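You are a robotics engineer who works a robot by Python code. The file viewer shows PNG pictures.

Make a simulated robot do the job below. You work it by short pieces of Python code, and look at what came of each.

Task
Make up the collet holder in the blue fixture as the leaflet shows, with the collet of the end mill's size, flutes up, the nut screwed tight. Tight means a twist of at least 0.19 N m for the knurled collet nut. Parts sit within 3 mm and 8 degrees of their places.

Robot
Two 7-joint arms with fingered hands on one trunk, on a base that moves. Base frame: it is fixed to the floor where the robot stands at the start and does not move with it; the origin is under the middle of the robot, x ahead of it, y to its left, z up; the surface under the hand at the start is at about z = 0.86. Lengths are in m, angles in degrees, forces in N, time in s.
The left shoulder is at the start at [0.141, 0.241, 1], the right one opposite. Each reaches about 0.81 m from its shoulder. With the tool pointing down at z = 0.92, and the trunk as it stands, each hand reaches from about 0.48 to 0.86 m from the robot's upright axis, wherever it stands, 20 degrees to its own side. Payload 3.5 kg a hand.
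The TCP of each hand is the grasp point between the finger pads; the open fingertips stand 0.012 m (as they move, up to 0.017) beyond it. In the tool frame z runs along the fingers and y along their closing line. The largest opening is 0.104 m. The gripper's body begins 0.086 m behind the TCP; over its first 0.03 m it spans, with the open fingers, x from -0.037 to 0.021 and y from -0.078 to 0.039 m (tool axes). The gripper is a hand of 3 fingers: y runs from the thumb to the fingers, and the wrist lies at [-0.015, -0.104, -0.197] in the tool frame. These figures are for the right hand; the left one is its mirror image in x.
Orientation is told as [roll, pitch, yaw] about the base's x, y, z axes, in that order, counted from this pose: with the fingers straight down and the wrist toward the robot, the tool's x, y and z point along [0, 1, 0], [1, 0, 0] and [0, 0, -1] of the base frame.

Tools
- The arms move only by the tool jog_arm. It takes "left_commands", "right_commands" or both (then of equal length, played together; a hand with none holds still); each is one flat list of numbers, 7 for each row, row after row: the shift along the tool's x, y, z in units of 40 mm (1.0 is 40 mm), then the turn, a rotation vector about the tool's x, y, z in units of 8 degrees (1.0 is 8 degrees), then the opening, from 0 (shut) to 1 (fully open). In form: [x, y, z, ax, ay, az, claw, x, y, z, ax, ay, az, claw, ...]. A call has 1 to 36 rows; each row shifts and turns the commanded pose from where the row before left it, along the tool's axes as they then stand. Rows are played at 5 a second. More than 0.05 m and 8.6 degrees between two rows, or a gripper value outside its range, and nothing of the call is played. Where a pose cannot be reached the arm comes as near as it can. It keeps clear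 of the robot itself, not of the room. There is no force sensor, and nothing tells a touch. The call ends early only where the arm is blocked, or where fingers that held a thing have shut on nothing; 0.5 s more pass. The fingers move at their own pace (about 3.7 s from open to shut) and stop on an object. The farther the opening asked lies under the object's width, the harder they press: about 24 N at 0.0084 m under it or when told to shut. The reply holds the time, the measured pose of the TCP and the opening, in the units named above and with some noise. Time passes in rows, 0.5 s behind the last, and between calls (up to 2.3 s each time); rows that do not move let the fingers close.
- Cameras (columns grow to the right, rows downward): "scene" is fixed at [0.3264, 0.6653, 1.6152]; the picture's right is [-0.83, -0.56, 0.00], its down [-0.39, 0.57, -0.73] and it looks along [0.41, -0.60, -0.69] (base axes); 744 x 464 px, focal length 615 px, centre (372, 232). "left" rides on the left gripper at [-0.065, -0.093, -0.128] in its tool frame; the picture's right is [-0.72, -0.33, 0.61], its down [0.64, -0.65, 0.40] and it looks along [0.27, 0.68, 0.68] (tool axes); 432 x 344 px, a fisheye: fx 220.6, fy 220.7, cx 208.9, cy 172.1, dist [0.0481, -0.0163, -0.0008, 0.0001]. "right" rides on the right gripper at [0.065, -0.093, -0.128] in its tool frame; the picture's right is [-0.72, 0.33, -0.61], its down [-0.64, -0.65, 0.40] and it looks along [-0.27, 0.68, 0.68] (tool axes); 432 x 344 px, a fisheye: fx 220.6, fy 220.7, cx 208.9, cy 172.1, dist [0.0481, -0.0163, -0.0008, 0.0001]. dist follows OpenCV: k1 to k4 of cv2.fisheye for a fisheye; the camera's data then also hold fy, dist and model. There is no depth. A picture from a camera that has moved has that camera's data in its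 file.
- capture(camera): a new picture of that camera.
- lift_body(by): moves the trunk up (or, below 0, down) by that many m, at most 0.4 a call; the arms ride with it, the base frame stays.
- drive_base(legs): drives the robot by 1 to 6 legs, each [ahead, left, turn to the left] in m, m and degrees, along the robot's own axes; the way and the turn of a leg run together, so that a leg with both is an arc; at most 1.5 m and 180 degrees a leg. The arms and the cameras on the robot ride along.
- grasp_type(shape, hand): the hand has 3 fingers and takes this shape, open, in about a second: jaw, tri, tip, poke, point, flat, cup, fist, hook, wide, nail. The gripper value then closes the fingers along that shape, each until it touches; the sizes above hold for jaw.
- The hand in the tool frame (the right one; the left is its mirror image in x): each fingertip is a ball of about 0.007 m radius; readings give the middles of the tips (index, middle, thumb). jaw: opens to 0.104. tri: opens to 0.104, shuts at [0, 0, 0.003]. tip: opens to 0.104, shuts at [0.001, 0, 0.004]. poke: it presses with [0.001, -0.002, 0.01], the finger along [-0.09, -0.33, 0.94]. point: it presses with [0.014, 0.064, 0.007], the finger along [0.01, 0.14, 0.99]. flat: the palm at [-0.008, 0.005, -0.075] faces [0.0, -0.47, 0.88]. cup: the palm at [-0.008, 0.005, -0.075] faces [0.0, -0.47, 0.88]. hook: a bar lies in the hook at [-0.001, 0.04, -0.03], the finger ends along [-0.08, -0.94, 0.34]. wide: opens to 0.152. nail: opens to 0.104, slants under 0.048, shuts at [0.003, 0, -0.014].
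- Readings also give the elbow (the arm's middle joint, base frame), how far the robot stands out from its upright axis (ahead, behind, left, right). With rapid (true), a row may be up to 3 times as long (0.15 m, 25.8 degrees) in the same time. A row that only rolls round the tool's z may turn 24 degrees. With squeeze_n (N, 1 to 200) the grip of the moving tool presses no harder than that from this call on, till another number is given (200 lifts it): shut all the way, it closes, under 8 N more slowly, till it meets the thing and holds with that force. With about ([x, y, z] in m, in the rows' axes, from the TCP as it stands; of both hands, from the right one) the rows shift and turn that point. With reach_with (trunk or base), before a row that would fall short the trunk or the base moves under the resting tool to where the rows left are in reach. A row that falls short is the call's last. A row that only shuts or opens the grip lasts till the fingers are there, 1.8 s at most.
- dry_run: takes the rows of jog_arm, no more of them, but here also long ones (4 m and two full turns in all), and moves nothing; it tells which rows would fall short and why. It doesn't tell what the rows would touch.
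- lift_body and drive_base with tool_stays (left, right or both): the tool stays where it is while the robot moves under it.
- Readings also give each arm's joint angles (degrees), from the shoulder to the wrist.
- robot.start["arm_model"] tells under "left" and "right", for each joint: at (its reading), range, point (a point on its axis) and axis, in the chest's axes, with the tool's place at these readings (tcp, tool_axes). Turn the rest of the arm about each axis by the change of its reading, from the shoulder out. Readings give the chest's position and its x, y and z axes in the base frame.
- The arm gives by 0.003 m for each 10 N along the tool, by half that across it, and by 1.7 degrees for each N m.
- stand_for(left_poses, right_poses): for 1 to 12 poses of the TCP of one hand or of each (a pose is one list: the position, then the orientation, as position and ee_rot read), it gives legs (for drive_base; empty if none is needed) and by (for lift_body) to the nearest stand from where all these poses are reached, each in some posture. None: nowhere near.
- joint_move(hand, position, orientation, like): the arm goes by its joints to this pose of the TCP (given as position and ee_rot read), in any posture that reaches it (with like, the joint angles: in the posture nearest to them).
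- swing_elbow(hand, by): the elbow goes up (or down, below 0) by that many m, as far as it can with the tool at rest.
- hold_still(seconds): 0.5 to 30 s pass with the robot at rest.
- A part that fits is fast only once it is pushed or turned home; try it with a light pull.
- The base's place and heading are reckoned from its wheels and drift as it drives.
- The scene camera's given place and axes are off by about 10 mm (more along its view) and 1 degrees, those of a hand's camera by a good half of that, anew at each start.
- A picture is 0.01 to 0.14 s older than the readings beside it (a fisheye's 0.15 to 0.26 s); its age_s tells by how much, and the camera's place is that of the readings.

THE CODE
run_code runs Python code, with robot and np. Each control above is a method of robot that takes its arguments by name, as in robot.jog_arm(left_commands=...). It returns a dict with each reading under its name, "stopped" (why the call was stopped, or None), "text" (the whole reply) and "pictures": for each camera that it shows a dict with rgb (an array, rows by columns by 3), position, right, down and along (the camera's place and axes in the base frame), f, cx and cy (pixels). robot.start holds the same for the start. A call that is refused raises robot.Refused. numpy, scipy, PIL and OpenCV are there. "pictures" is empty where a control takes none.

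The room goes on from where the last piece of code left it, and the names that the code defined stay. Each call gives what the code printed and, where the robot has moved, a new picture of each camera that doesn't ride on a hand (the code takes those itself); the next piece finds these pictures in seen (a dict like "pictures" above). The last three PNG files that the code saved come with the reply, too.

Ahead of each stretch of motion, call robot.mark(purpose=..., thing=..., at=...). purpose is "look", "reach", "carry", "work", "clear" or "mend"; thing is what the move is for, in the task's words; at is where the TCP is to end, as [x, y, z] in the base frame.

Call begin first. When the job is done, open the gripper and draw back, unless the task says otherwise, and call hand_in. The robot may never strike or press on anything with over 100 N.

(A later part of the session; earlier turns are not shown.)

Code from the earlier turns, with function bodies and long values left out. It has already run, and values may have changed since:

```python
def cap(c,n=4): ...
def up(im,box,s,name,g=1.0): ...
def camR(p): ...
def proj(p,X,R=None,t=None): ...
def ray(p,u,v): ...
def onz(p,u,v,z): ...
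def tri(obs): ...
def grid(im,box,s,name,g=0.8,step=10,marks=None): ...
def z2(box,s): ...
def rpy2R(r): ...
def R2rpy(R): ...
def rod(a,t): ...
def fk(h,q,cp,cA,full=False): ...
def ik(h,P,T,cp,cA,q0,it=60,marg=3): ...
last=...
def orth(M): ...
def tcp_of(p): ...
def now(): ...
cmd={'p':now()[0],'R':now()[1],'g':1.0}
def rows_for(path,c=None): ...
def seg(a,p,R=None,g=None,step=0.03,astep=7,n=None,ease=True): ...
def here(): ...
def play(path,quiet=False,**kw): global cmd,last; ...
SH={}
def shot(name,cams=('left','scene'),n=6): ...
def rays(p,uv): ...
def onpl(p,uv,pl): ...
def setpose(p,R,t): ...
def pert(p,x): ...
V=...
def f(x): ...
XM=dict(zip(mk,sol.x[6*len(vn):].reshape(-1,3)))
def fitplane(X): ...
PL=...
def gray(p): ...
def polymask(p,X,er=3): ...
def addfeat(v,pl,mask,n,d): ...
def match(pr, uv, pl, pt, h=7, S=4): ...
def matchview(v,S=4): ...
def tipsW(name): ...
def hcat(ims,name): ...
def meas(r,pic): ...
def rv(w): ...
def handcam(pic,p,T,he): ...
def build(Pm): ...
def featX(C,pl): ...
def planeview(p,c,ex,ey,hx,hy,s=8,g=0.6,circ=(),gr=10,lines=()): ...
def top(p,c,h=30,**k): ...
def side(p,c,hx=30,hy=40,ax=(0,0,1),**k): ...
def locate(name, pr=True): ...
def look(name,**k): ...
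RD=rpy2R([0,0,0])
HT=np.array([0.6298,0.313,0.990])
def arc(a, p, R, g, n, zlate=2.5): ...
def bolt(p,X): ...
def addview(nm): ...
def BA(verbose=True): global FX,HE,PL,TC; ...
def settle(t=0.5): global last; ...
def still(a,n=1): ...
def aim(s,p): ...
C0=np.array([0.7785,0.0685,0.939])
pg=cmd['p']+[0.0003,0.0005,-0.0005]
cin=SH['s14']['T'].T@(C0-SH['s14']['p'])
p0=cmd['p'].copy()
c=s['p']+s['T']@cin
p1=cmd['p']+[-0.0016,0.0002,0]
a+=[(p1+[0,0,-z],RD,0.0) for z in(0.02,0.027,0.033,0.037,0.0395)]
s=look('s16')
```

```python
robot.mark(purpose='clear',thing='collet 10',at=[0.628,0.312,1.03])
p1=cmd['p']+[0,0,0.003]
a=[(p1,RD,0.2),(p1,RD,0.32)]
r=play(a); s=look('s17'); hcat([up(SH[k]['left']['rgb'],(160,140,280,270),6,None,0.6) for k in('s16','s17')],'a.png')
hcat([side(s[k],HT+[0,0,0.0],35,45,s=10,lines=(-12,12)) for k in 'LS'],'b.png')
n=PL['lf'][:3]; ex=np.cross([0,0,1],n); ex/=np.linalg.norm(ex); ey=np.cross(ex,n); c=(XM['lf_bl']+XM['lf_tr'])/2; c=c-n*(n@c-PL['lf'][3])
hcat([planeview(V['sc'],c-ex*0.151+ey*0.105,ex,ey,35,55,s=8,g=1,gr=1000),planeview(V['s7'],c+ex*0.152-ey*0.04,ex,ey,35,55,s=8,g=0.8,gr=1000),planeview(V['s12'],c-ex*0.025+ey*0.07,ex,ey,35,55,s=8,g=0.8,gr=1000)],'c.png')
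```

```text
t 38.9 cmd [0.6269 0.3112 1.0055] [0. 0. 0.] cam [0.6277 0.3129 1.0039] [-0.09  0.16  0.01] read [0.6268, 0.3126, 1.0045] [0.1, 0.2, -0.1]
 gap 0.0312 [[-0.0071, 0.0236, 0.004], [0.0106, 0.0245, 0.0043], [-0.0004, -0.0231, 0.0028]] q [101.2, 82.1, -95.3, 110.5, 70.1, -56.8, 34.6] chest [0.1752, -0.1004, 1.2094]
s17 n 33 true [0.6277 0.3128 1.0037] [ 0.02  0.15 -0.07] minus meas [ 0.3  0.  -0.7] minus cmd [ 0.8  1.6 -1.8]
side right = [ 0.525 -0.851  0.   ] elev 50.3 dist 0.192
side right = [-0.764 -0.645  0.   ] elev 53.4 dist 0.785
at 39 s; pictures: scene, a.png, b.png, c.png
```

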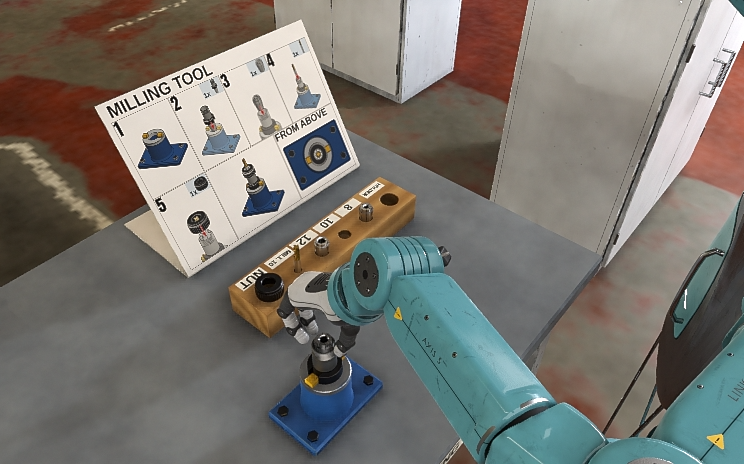

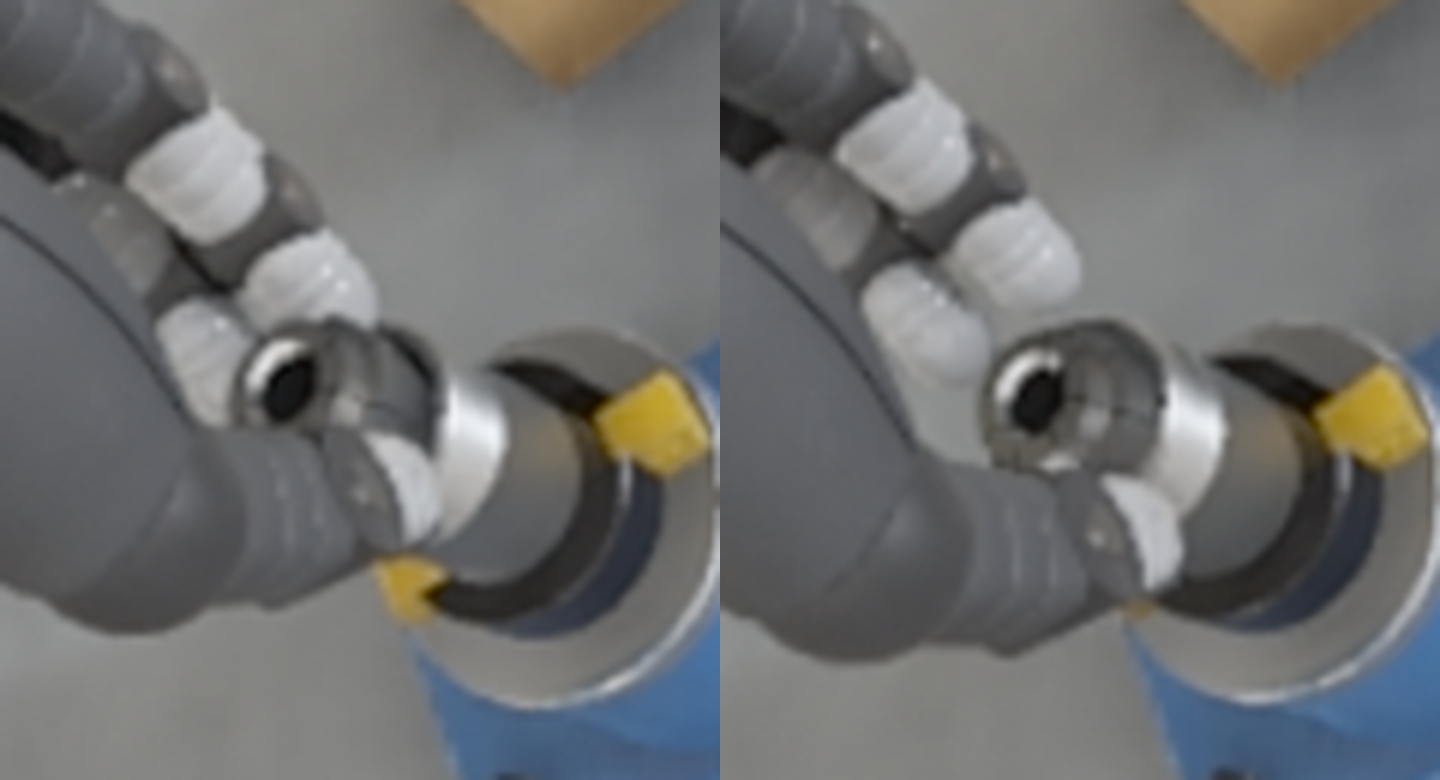

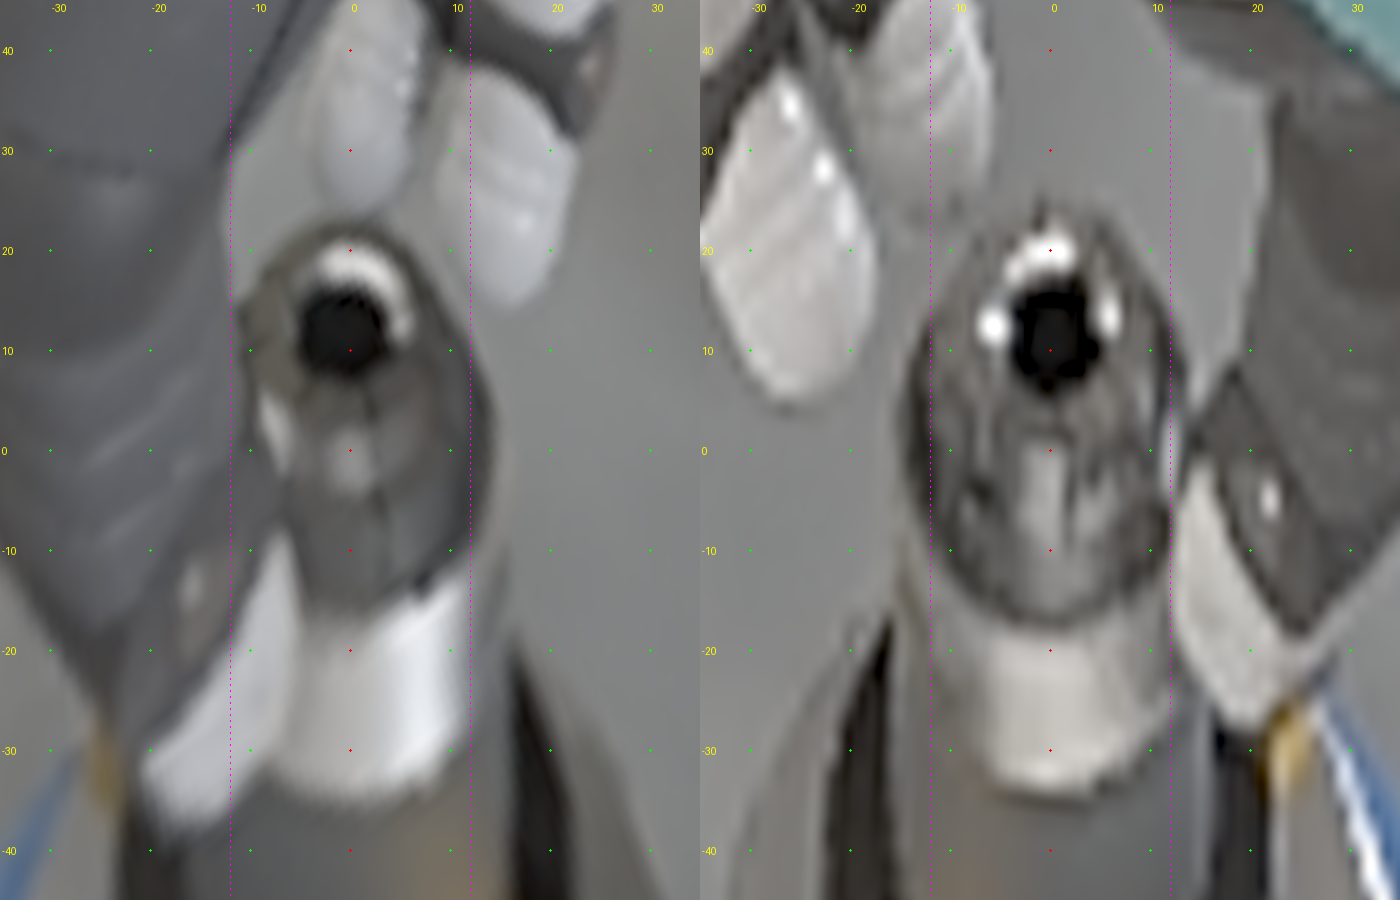

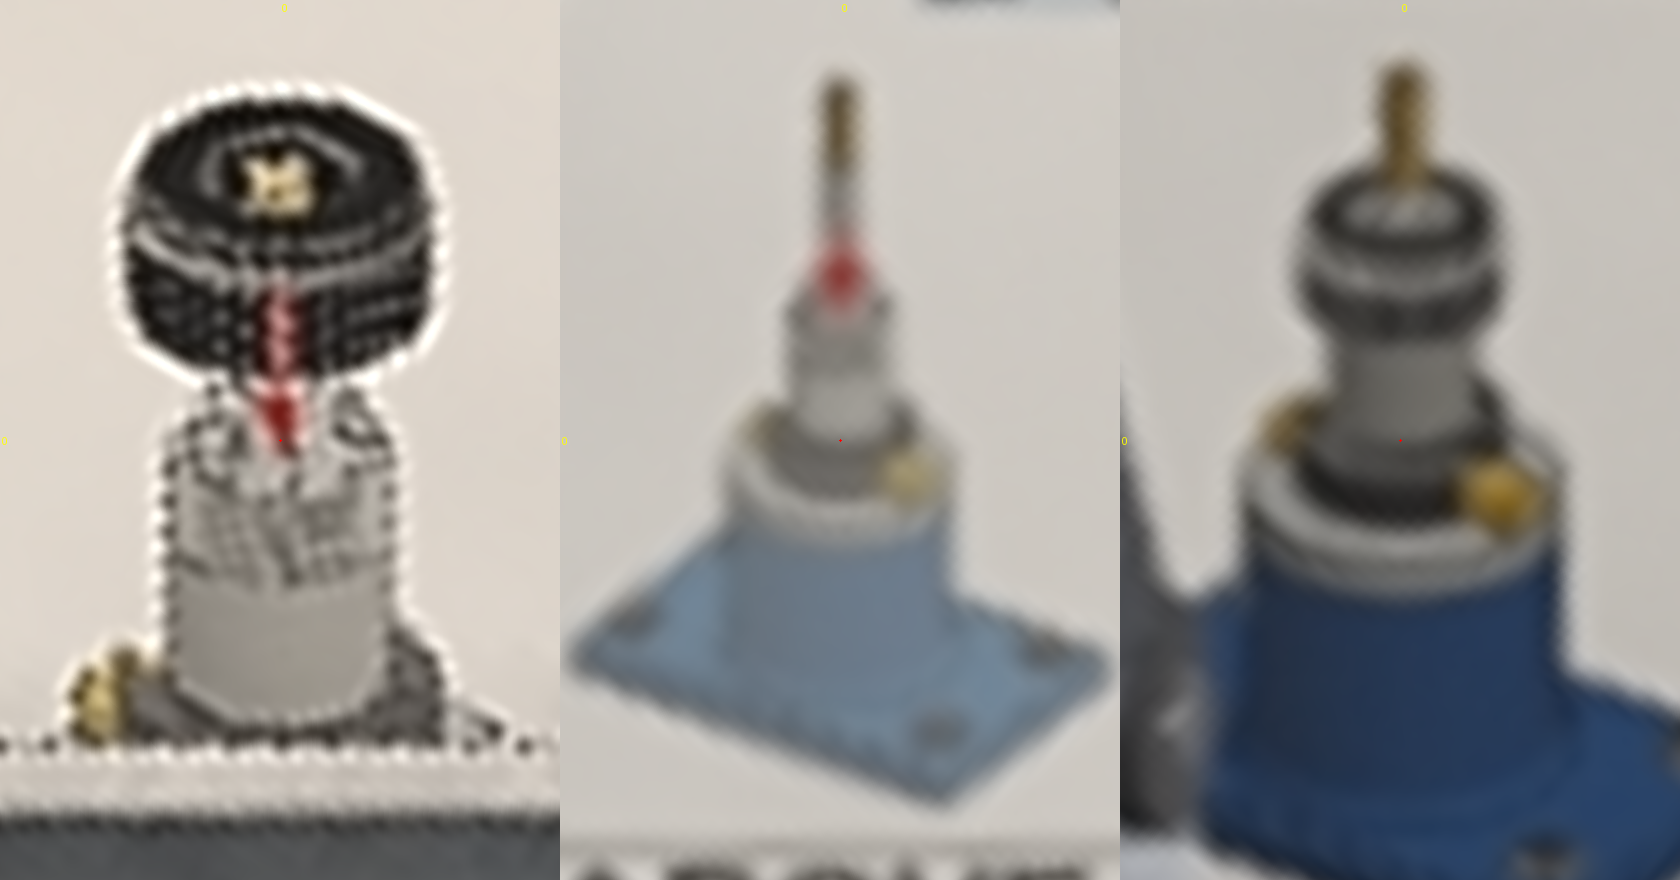

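```python
M0=np.array([0.7894,0.1779,0.9635])
robot.mark(purpose='reach',thing='end mill',at=[0.787,0.176,0.952])
p0=cmd['p'].copy()
a=[(p0+[0,0,z],RD,0.32) for z in (0.006,0.016,0.024)]
r=play(a+arc(a[-1],aim(s,[M0[0]-0.002,M0[1]-0.0015,0.992]),RD,0.24,9))
settle(); s=look('s18'); up(s['left']['rgb'],None,3,'a.png',0.7)
hcat([side(p,M0-[0,0,0.025],15,45,s=11,lines=(-5,5),gr=5) for p in (s['L'],V['s17'],s['S'],V['s14'],V['s15'])],'b.png')
CT=np.array([0.6298,0.313,1.004]); N0=XM['nut'].copy()
hcat([top(p,CT,20,s=10,circ=(5,12,16)) for p in (s['S'],V['s17'])]+[top(p,N0,30,s=7,circ=(10,21)) for p in (s['S'],s['L'])],'c.png')
```

```text
t 41.8 cmd [0.7866 0.1748 0.9938] [0. 0. 0.] cam [0.7879 0.1769 0.9916] [-0.06  0.23 -0.06] read [0.7864, 0.1777, 0.9935] [0.1, 0.2, -0.1]
 gap 0.0242 [[-0.0062, 0.0192, 0.0031], [0.0112, 0.0198, 0.0048], [-0.0008, -0.0198, 0.0031]] q [100.5, 42.5, -98.7, 76.7, 69.9, -54.9, 42.5] chest [0.1753, -0.1004, 1.2091]
read [0.7866, 0.1774, 0.9934] [0.1, 0.1, -0.1] cam [0.7881 0.1766 0.9914] fk [0.787  0.1773 0.9929] gap 0.0238
s18 n 54 true [0.7872 0.1767 0.9916] [ 0.02  0.14 -0.07] minus meas [-0.1 -0.4 -0.9] minus cmd [ 0.5  1.9 -2.1]
side right = [ 0.531 -0.848  0.   ] elev 56.6 dist 0.224
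side right = [-0.259 -0.966  0.   ] elev 36.1 dist 0.338
side right = [-0.73  -0.684  0.   ] elev 45.3 dist 0.96
side right = [ 0.838 -0.546  0.   ] elev 31.4 dist 0.245
side right = [-0.256 -0.967  0.   ] elev 40.9 dist 0.359
at 42 s; pictures: scene, a.png, b.png, c.png
```

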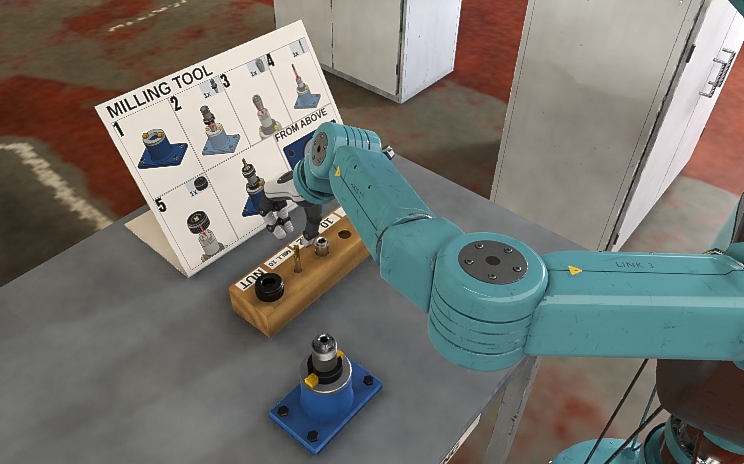

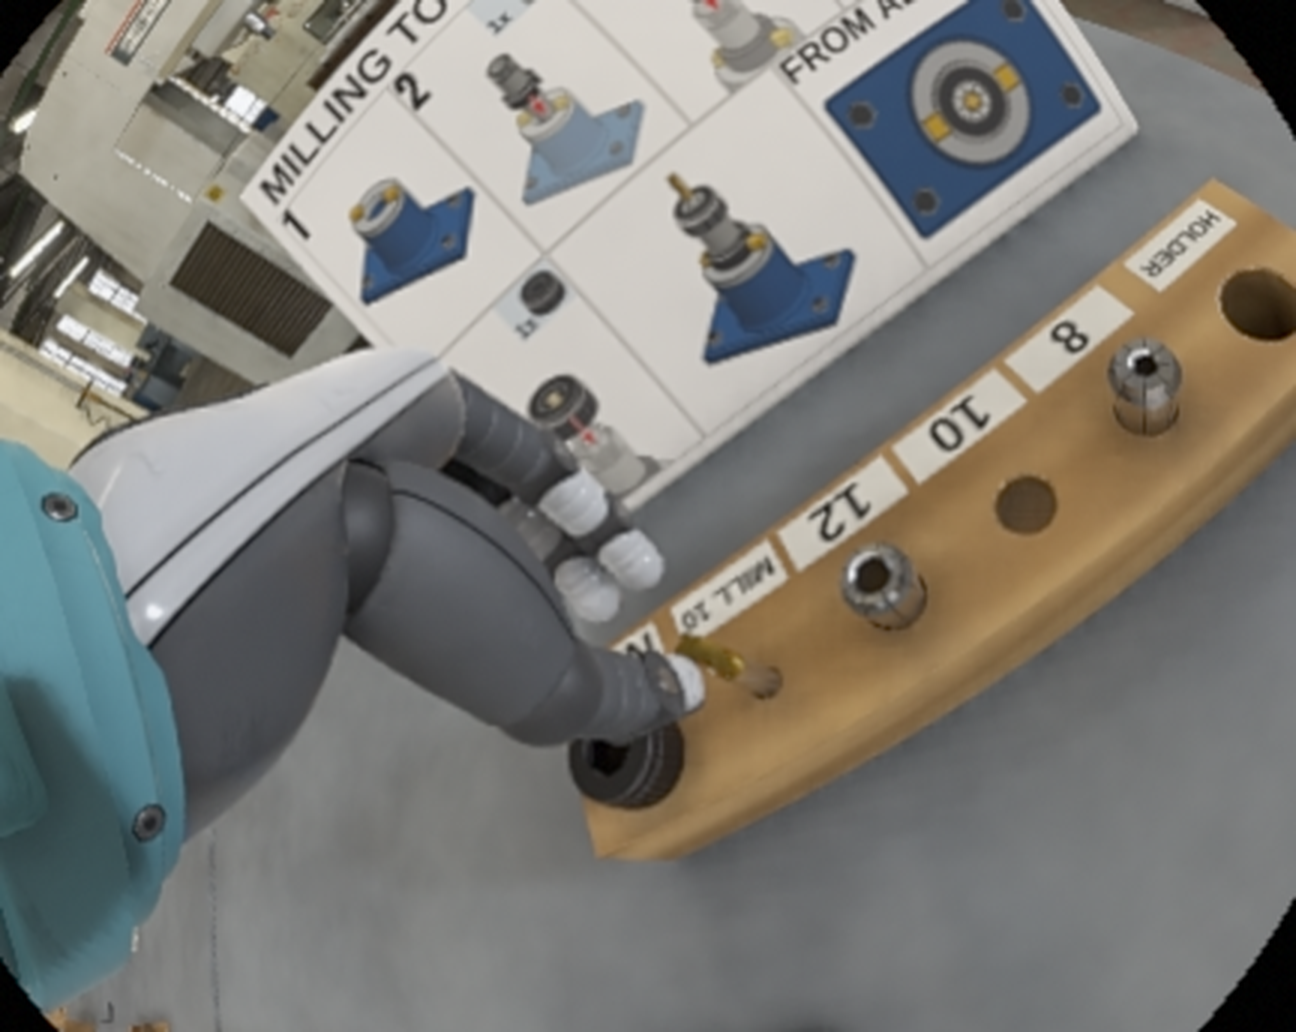

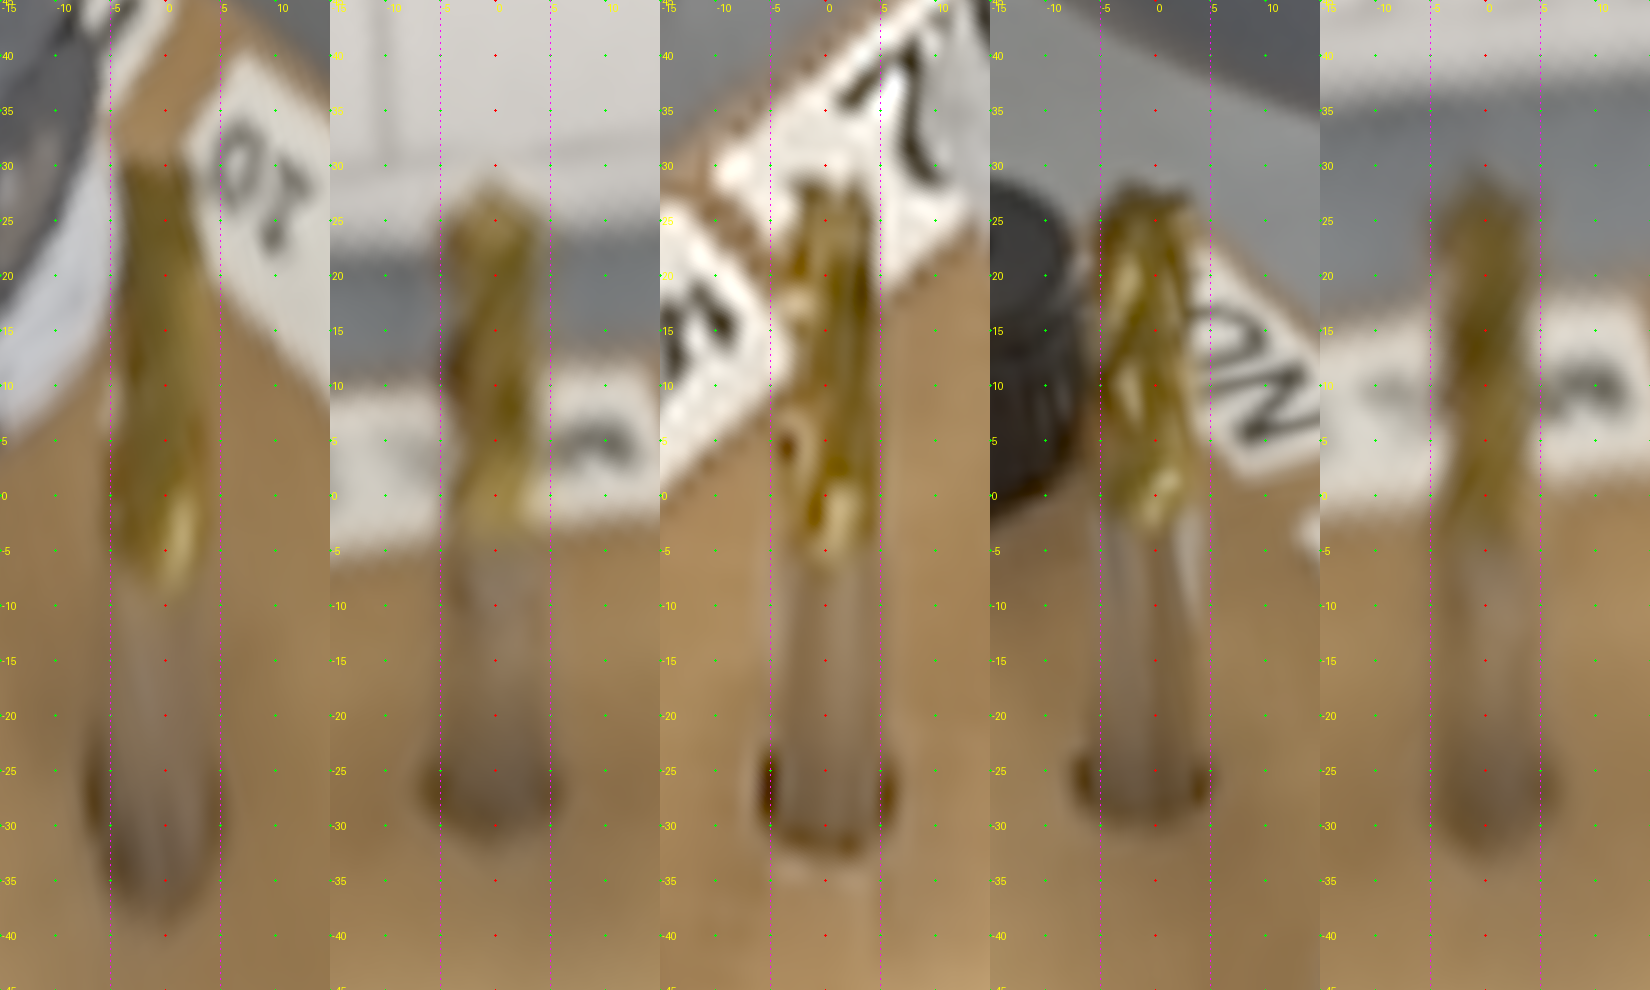

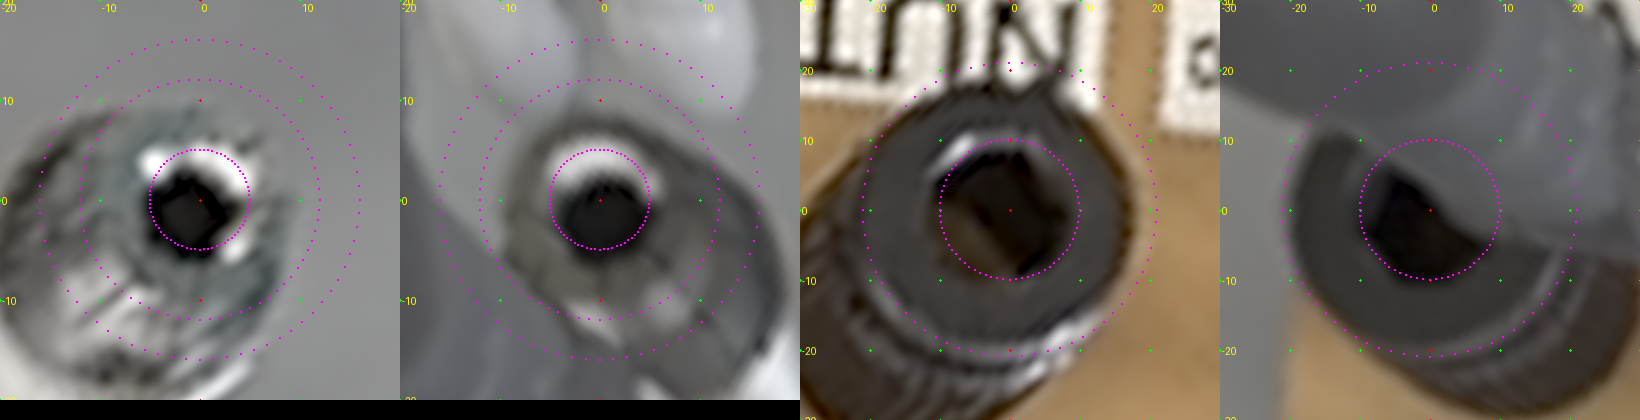

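```python
M0=np.array([0.7884,0.1782,0.9635])
pg=aim(s,[0.7864,0.1767,0.9505])
a=seg(here(),pg,RD,0.2,n=5)
r=play(a+[(pg,RD,0.16),(pg,RD,0.0)],squeeze_n=16); settle()
s=look('s19')
hcat([up(s['left']['rgb'],(170,150,270,260),6,None,0.7)]+[side(s[k],M0-[0,0,0.025],25,45,s=10,lines=(-5,5),gr=5) for k in 'LS'],'a.png')
```

```text
t 45.4 cmd [0.7859 0.1748 0.9526] [0. 0. 0.] cam [0.786  0.1757 0.949 ] [ 0.04  0.19 -0.02] read [0.7854, 0.1762, 0.9484] [0.1, 0.1, -0.1]
 gap 0.0002 [[-0.0066, 0.0004, 0.0036], [0.0116, 0.008, 0.0035], [-0.0009, -0.0062, 0.0013]] q [95.8, 41.9, -99.2, 75.8, 65.9, -51.0, 44.9] chest [0.1753, -0.1004, 1.2091]
read [0.7848, 0.1756, 0.9486] [0.1, 0.2, -0.1] cam [0.7858 0.1751 0.9491] fk [0.7864 0.1761 0.9512] gap 0.0003
s19 n 46 true [0.7862 0.1756 0.9494] [ 0.03  0.13 -0.07] minus meas [ 0.5  0.  -0.2] minus cmd [ 0.4  0.8 -3.2]
side right = [ 0.539 -0.842  0.   ] elev 49.4 dist 0.19
side right = [-0.73  -0.683  0.   ] elev 45.3 dist 0.959
at 46 s; pictures: scene, a.png
```

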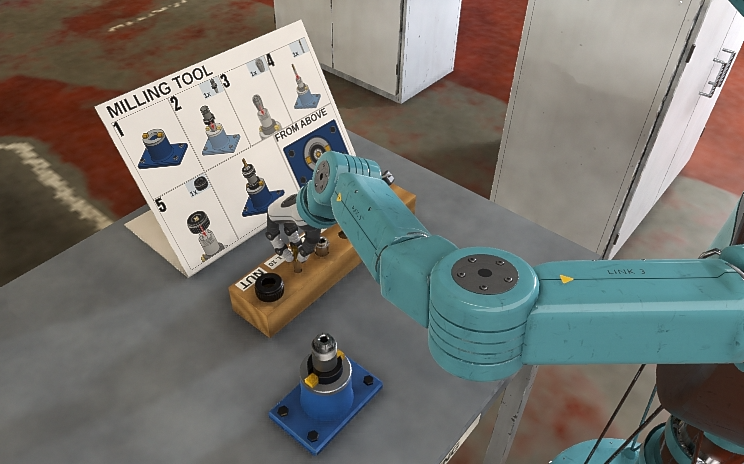

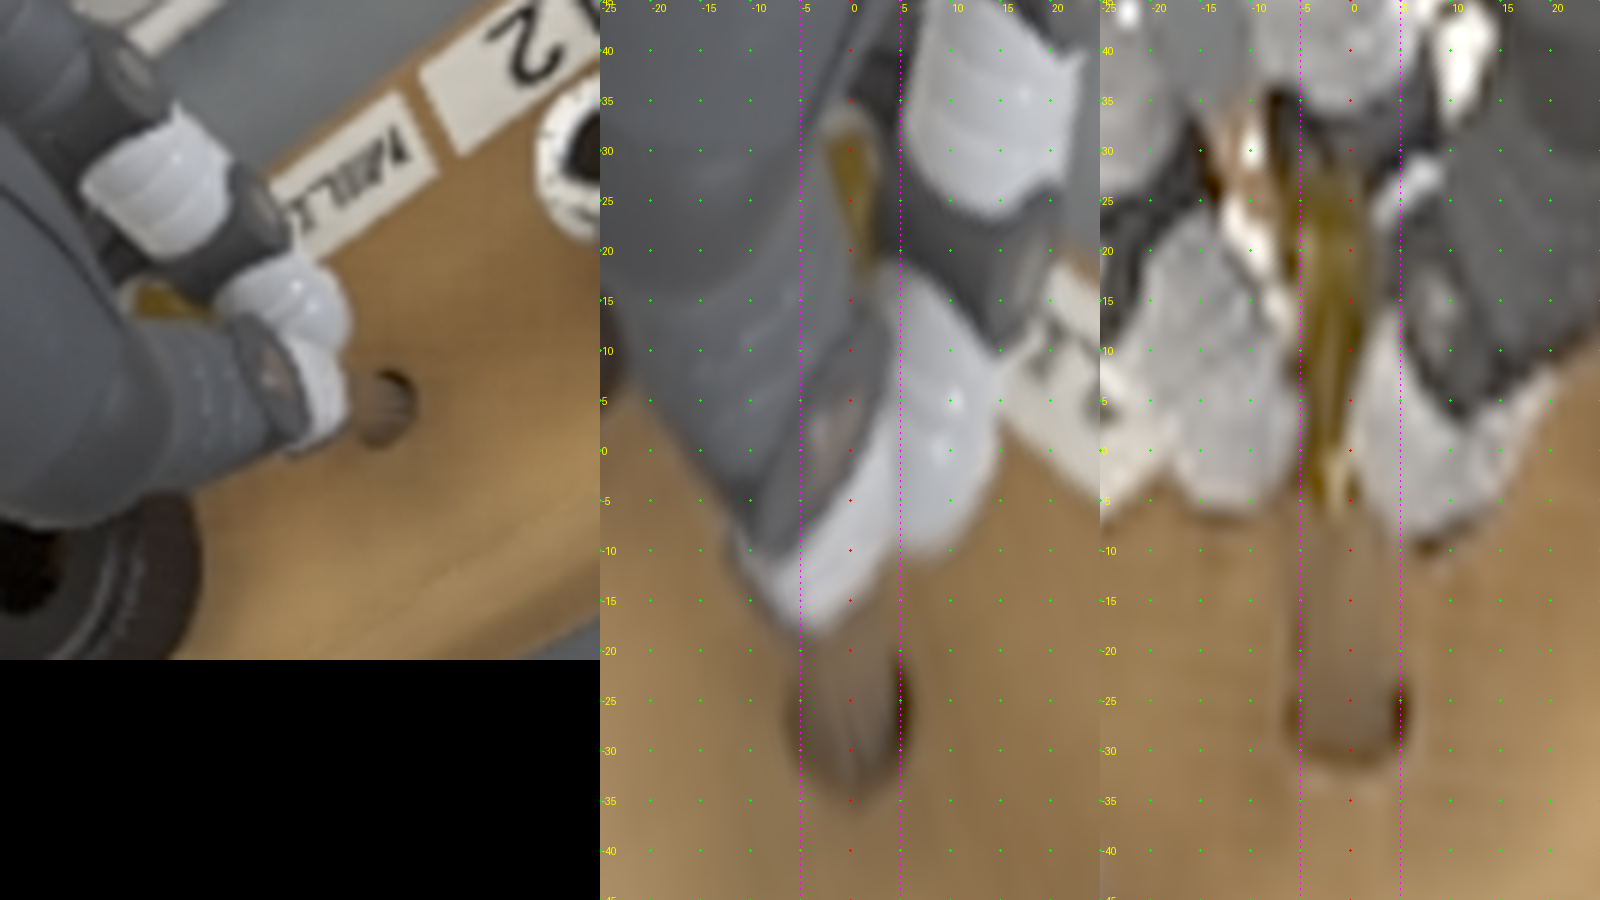

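```python
robot.mark(purpose='carry',thing='end mill',at=[0.626,0.309,1.023])
r=play(seg(here(),cmd['p']+[-0.0007,-0.0005,0.012],n=3)); settle()
s=look('s20')
hcat([up(s['left']['rgb'],(170,150,270,260),6,None,0.7)]+[side(s[k],M0-[0,0,0.025],25,50,s=10,lines=(-5,5),gr=5) for k in 'LS'],'a.png')
```

```text
t 47.0 cmd [0.7852 0.1743 0.9646] [0. 0. 0.] cam [0.7874 0.1764 0.9622] [ 0.06  0.23 -0.1 ] read [0.7859, 0.1759, 0.9626] [0.1, 0.1, -0.1]
 gap 0.0002 [[-0.0044, 0.0013, 0.0038], [0.0111, 0.0102, 0.0046], [0.001, -0.007, 0.0014]] q [96.9, 42.2, -98.5, 76.3, 66.7, -52.5, 44.2] chest [0.1753, -0.1004, 1.2091]
read [0.7859, 0.1758, 0.9626] [0.1, 0.1, -0.1] cam [0.7875 0.1762 0.9622] fk [0.7862 0.1767 0.9632] gap 0.0004
s20 n 50 true [0.7866 0.1757 0.9623] [ 0.05  0.12 -0.06] minus meas [ 0.  -0.5 -0.4] minus cmd [ 1.4  1.4 -2.3]
side right = [ 0.54  -0.842  0.   ] elev 51.8 dist 0.2
side right = [-0.73  -0.683  0.   ] elev 45.3 dist 0.959
at 47 s; pictures: scene, a.png
```

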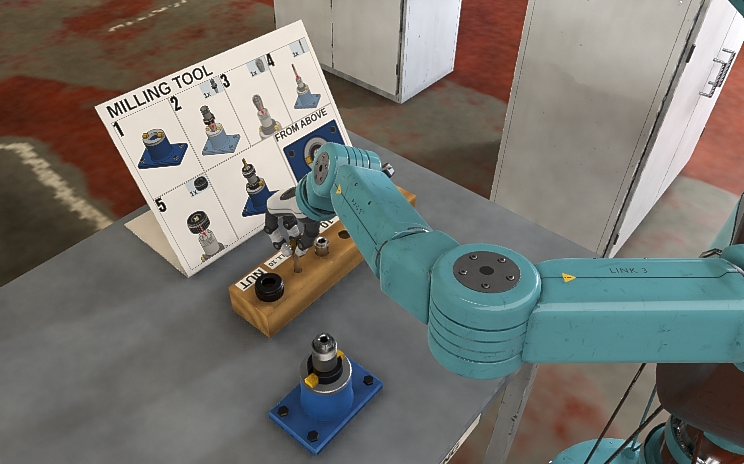

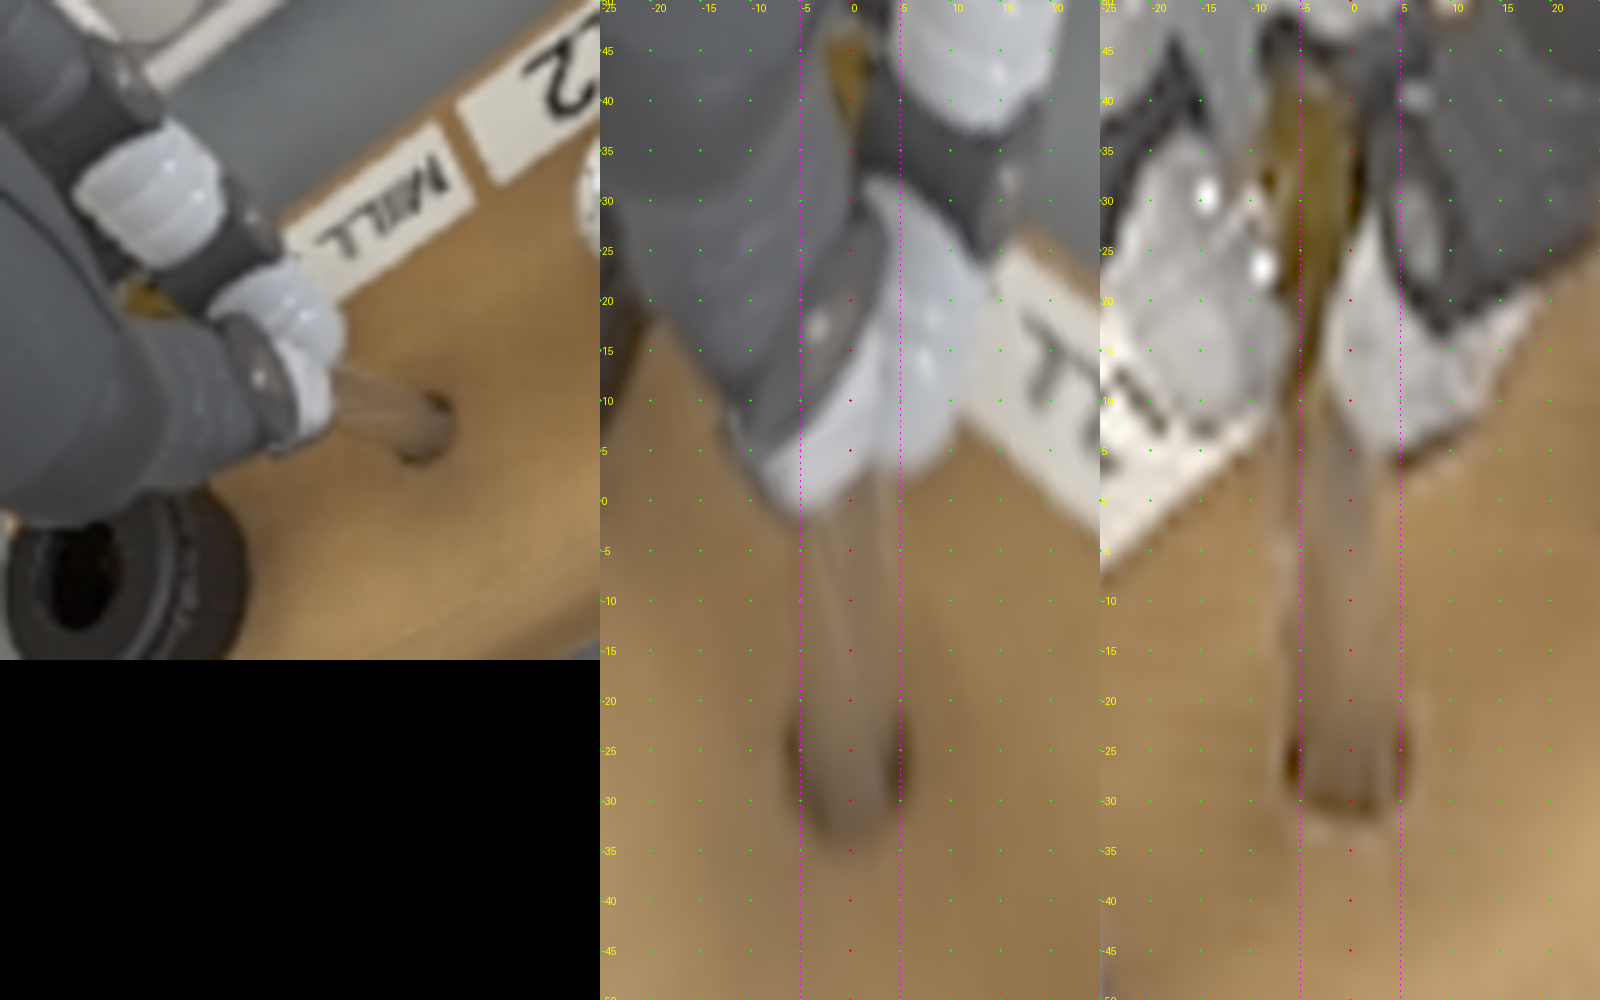

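```python
settle(2.5); print(last['left_fingertips'])
s=look('s21')
hcat([up(s['left']['rgb'],(170,150,270,260),6,None,0.7)]+[side(s[k],M0-[0,0,0.025],25,50,s=10,lines=(-5,5),gr=5) for k in 'LS'],'a.png')
```

```text
read [0.7859, 0.1758, 0.9626] [0.1, 0.1, -0.1] cam [0.7874 0.1762 0.9622] fk [0.7866 0.1763 0.9634] gap 0.0002
[[-0.0046, 0.0002, 0.003], [0.0126, 0.009, 0.0054], [0.0035, -0.0076, 0.0018]]
s21 n 50 true [0.7865 0.1757 0.9622] [ 0.04  0.11 -0.06] minus meas [-0.1 -0.5 -0.5] minus cmd [ 1.4  1.3 -2.4]
side right = [ 0.54  -0.842  0.   ] elev 51.8 dist 0.2
side right = [-0.73  -0.683  0.   ] elev 45.3 dist 0.959
at 50 s; pictures: scene, a.png
```

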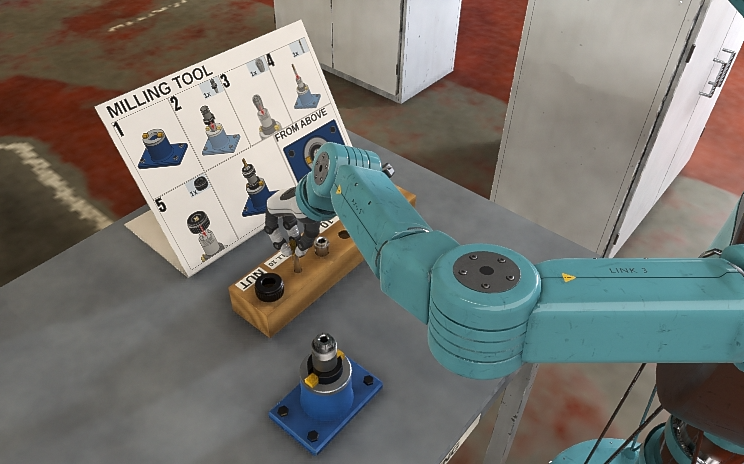

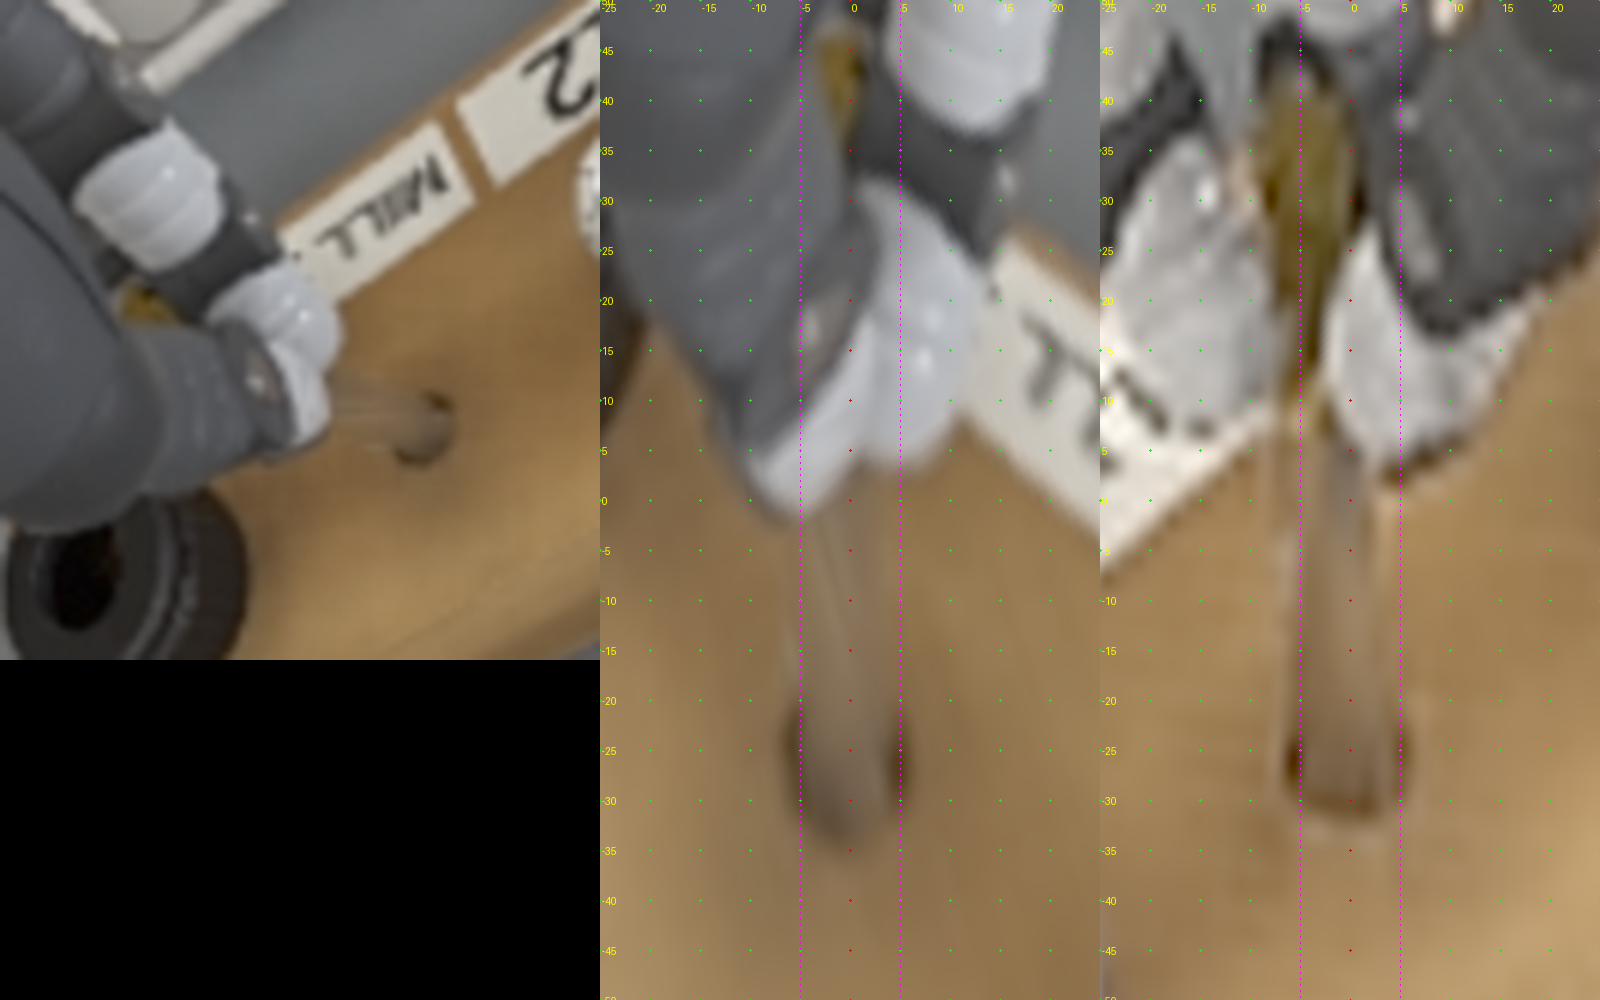

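```python
settle(3); print(last['left_fingertips'])
s=look('s22')
hcat([up(s['left']['rgb'],(170,150,270,260),6,None,0.7)]+[side(s[k],M0-[0,0,0.025],25,50,s=10,lines=(-5,5),gr=5) for k in 'LS'],'a.png')
```

```text
read [0.7859, 0.1758, 0.9626] [0.1, 0.1, -0.1] cam [0.7874 0.1762 0.9622] fk [0.7866 0.1763 0.9634] gap 0.0002
[[-0.0046, 0.0002, 0.003], [0.0126, 0.009, 0.0054], [0.0035, -0.0076, 0.0018]]
s22 n 50 true [0.7865 0.1756 0.9622] [ 0.04  0.11 -0.06] minus meas [-0.1 -0.5 -0.5] minus cmd [ 1.4  1.3 -2.4]
side right = [ 0.54  -0.842  0.   ] elev 51.8 dist 0.2
side right = [-0.73  -0.683  0.   ] elev 45.3 dist 0.959
at 53 s; pictures: scene, a.png
```

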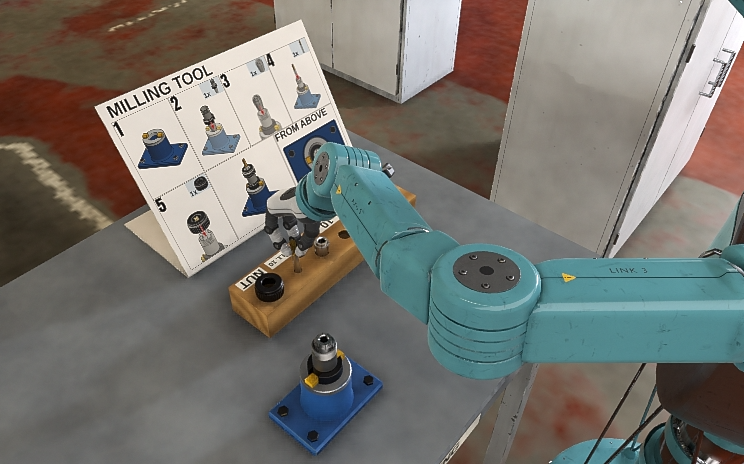

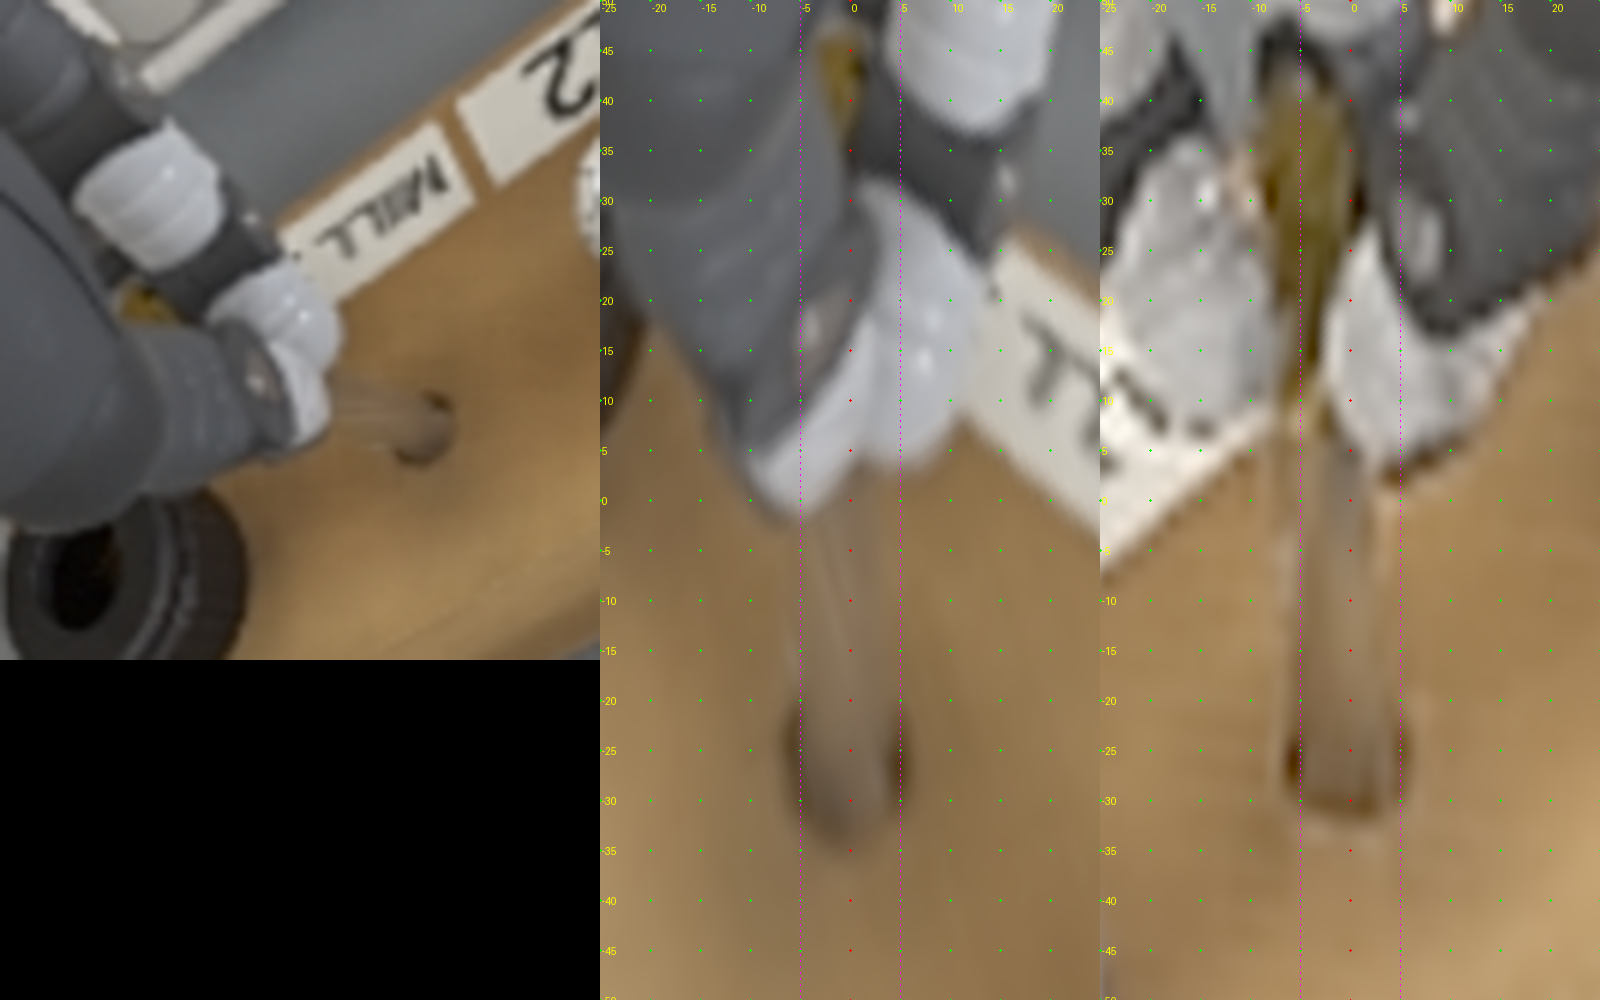

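```python
r=play(seg(here(),cmd['p']+[0.0008,0.001,0.05],n=6)); settle(); print(last['left_fingertips'])
s=look('s23')
c=s['p']+[0.004,0.005,-0.025]
hcat([up(s['left']['rgb'],(170,150,270,260),6,None,0.7)]+[side(s[k],c,25,55,s=9,lines=(-5,5),gr=5) for k in 'LS'],'a.png')
```

```text
t 54.6 cmd [0.786  0.1753 1.0146] [0. 0. 0.] cam [0.7866 0.1755 1.0119] [-0.01  0.16 -0.  ] read [0.7853, 0.178, 1.0137] [0.1, 0.2, -0.1]
 gap 0.0006 [[-0.0059, 0.0005, 0.0015], [0.0112, 0.0106, 0.0051], [0.0008, -0.007, 0.0021]] q [102.6, 42.7, -98.0, 77.0, 71.3, -57.1, 41.5] chest [0.1753, -0.1009, 1.2075]
read [0.7854, 0.1778, 1.0139] [0.1, 0.1, -0.1] cam [0.7867 0.1753 1.012 ] fk [0.7865 0.1757 1.0123] gap 0.0001
[[-0.0069, -0.0002, 0.0028], [0.0102, 0.0104, 0.0051], [0.0008, -0.007, 0.0021]]
s23 n 59 true [0.7869 0.1762 1.0127] [ 0.02  0.13 -0.05] minus meas [ 0.7 -0.   0. ] minus cmd [ 0.9  0.9 -1.9]
side right = [ 0.546 -0.838  0.   ] elev 51.4 dist 0.203
side right = [-0.727 -0.687  0.   ] elev 43.2 dist 0.924
at 55 s; pictures: scene, a.png
```

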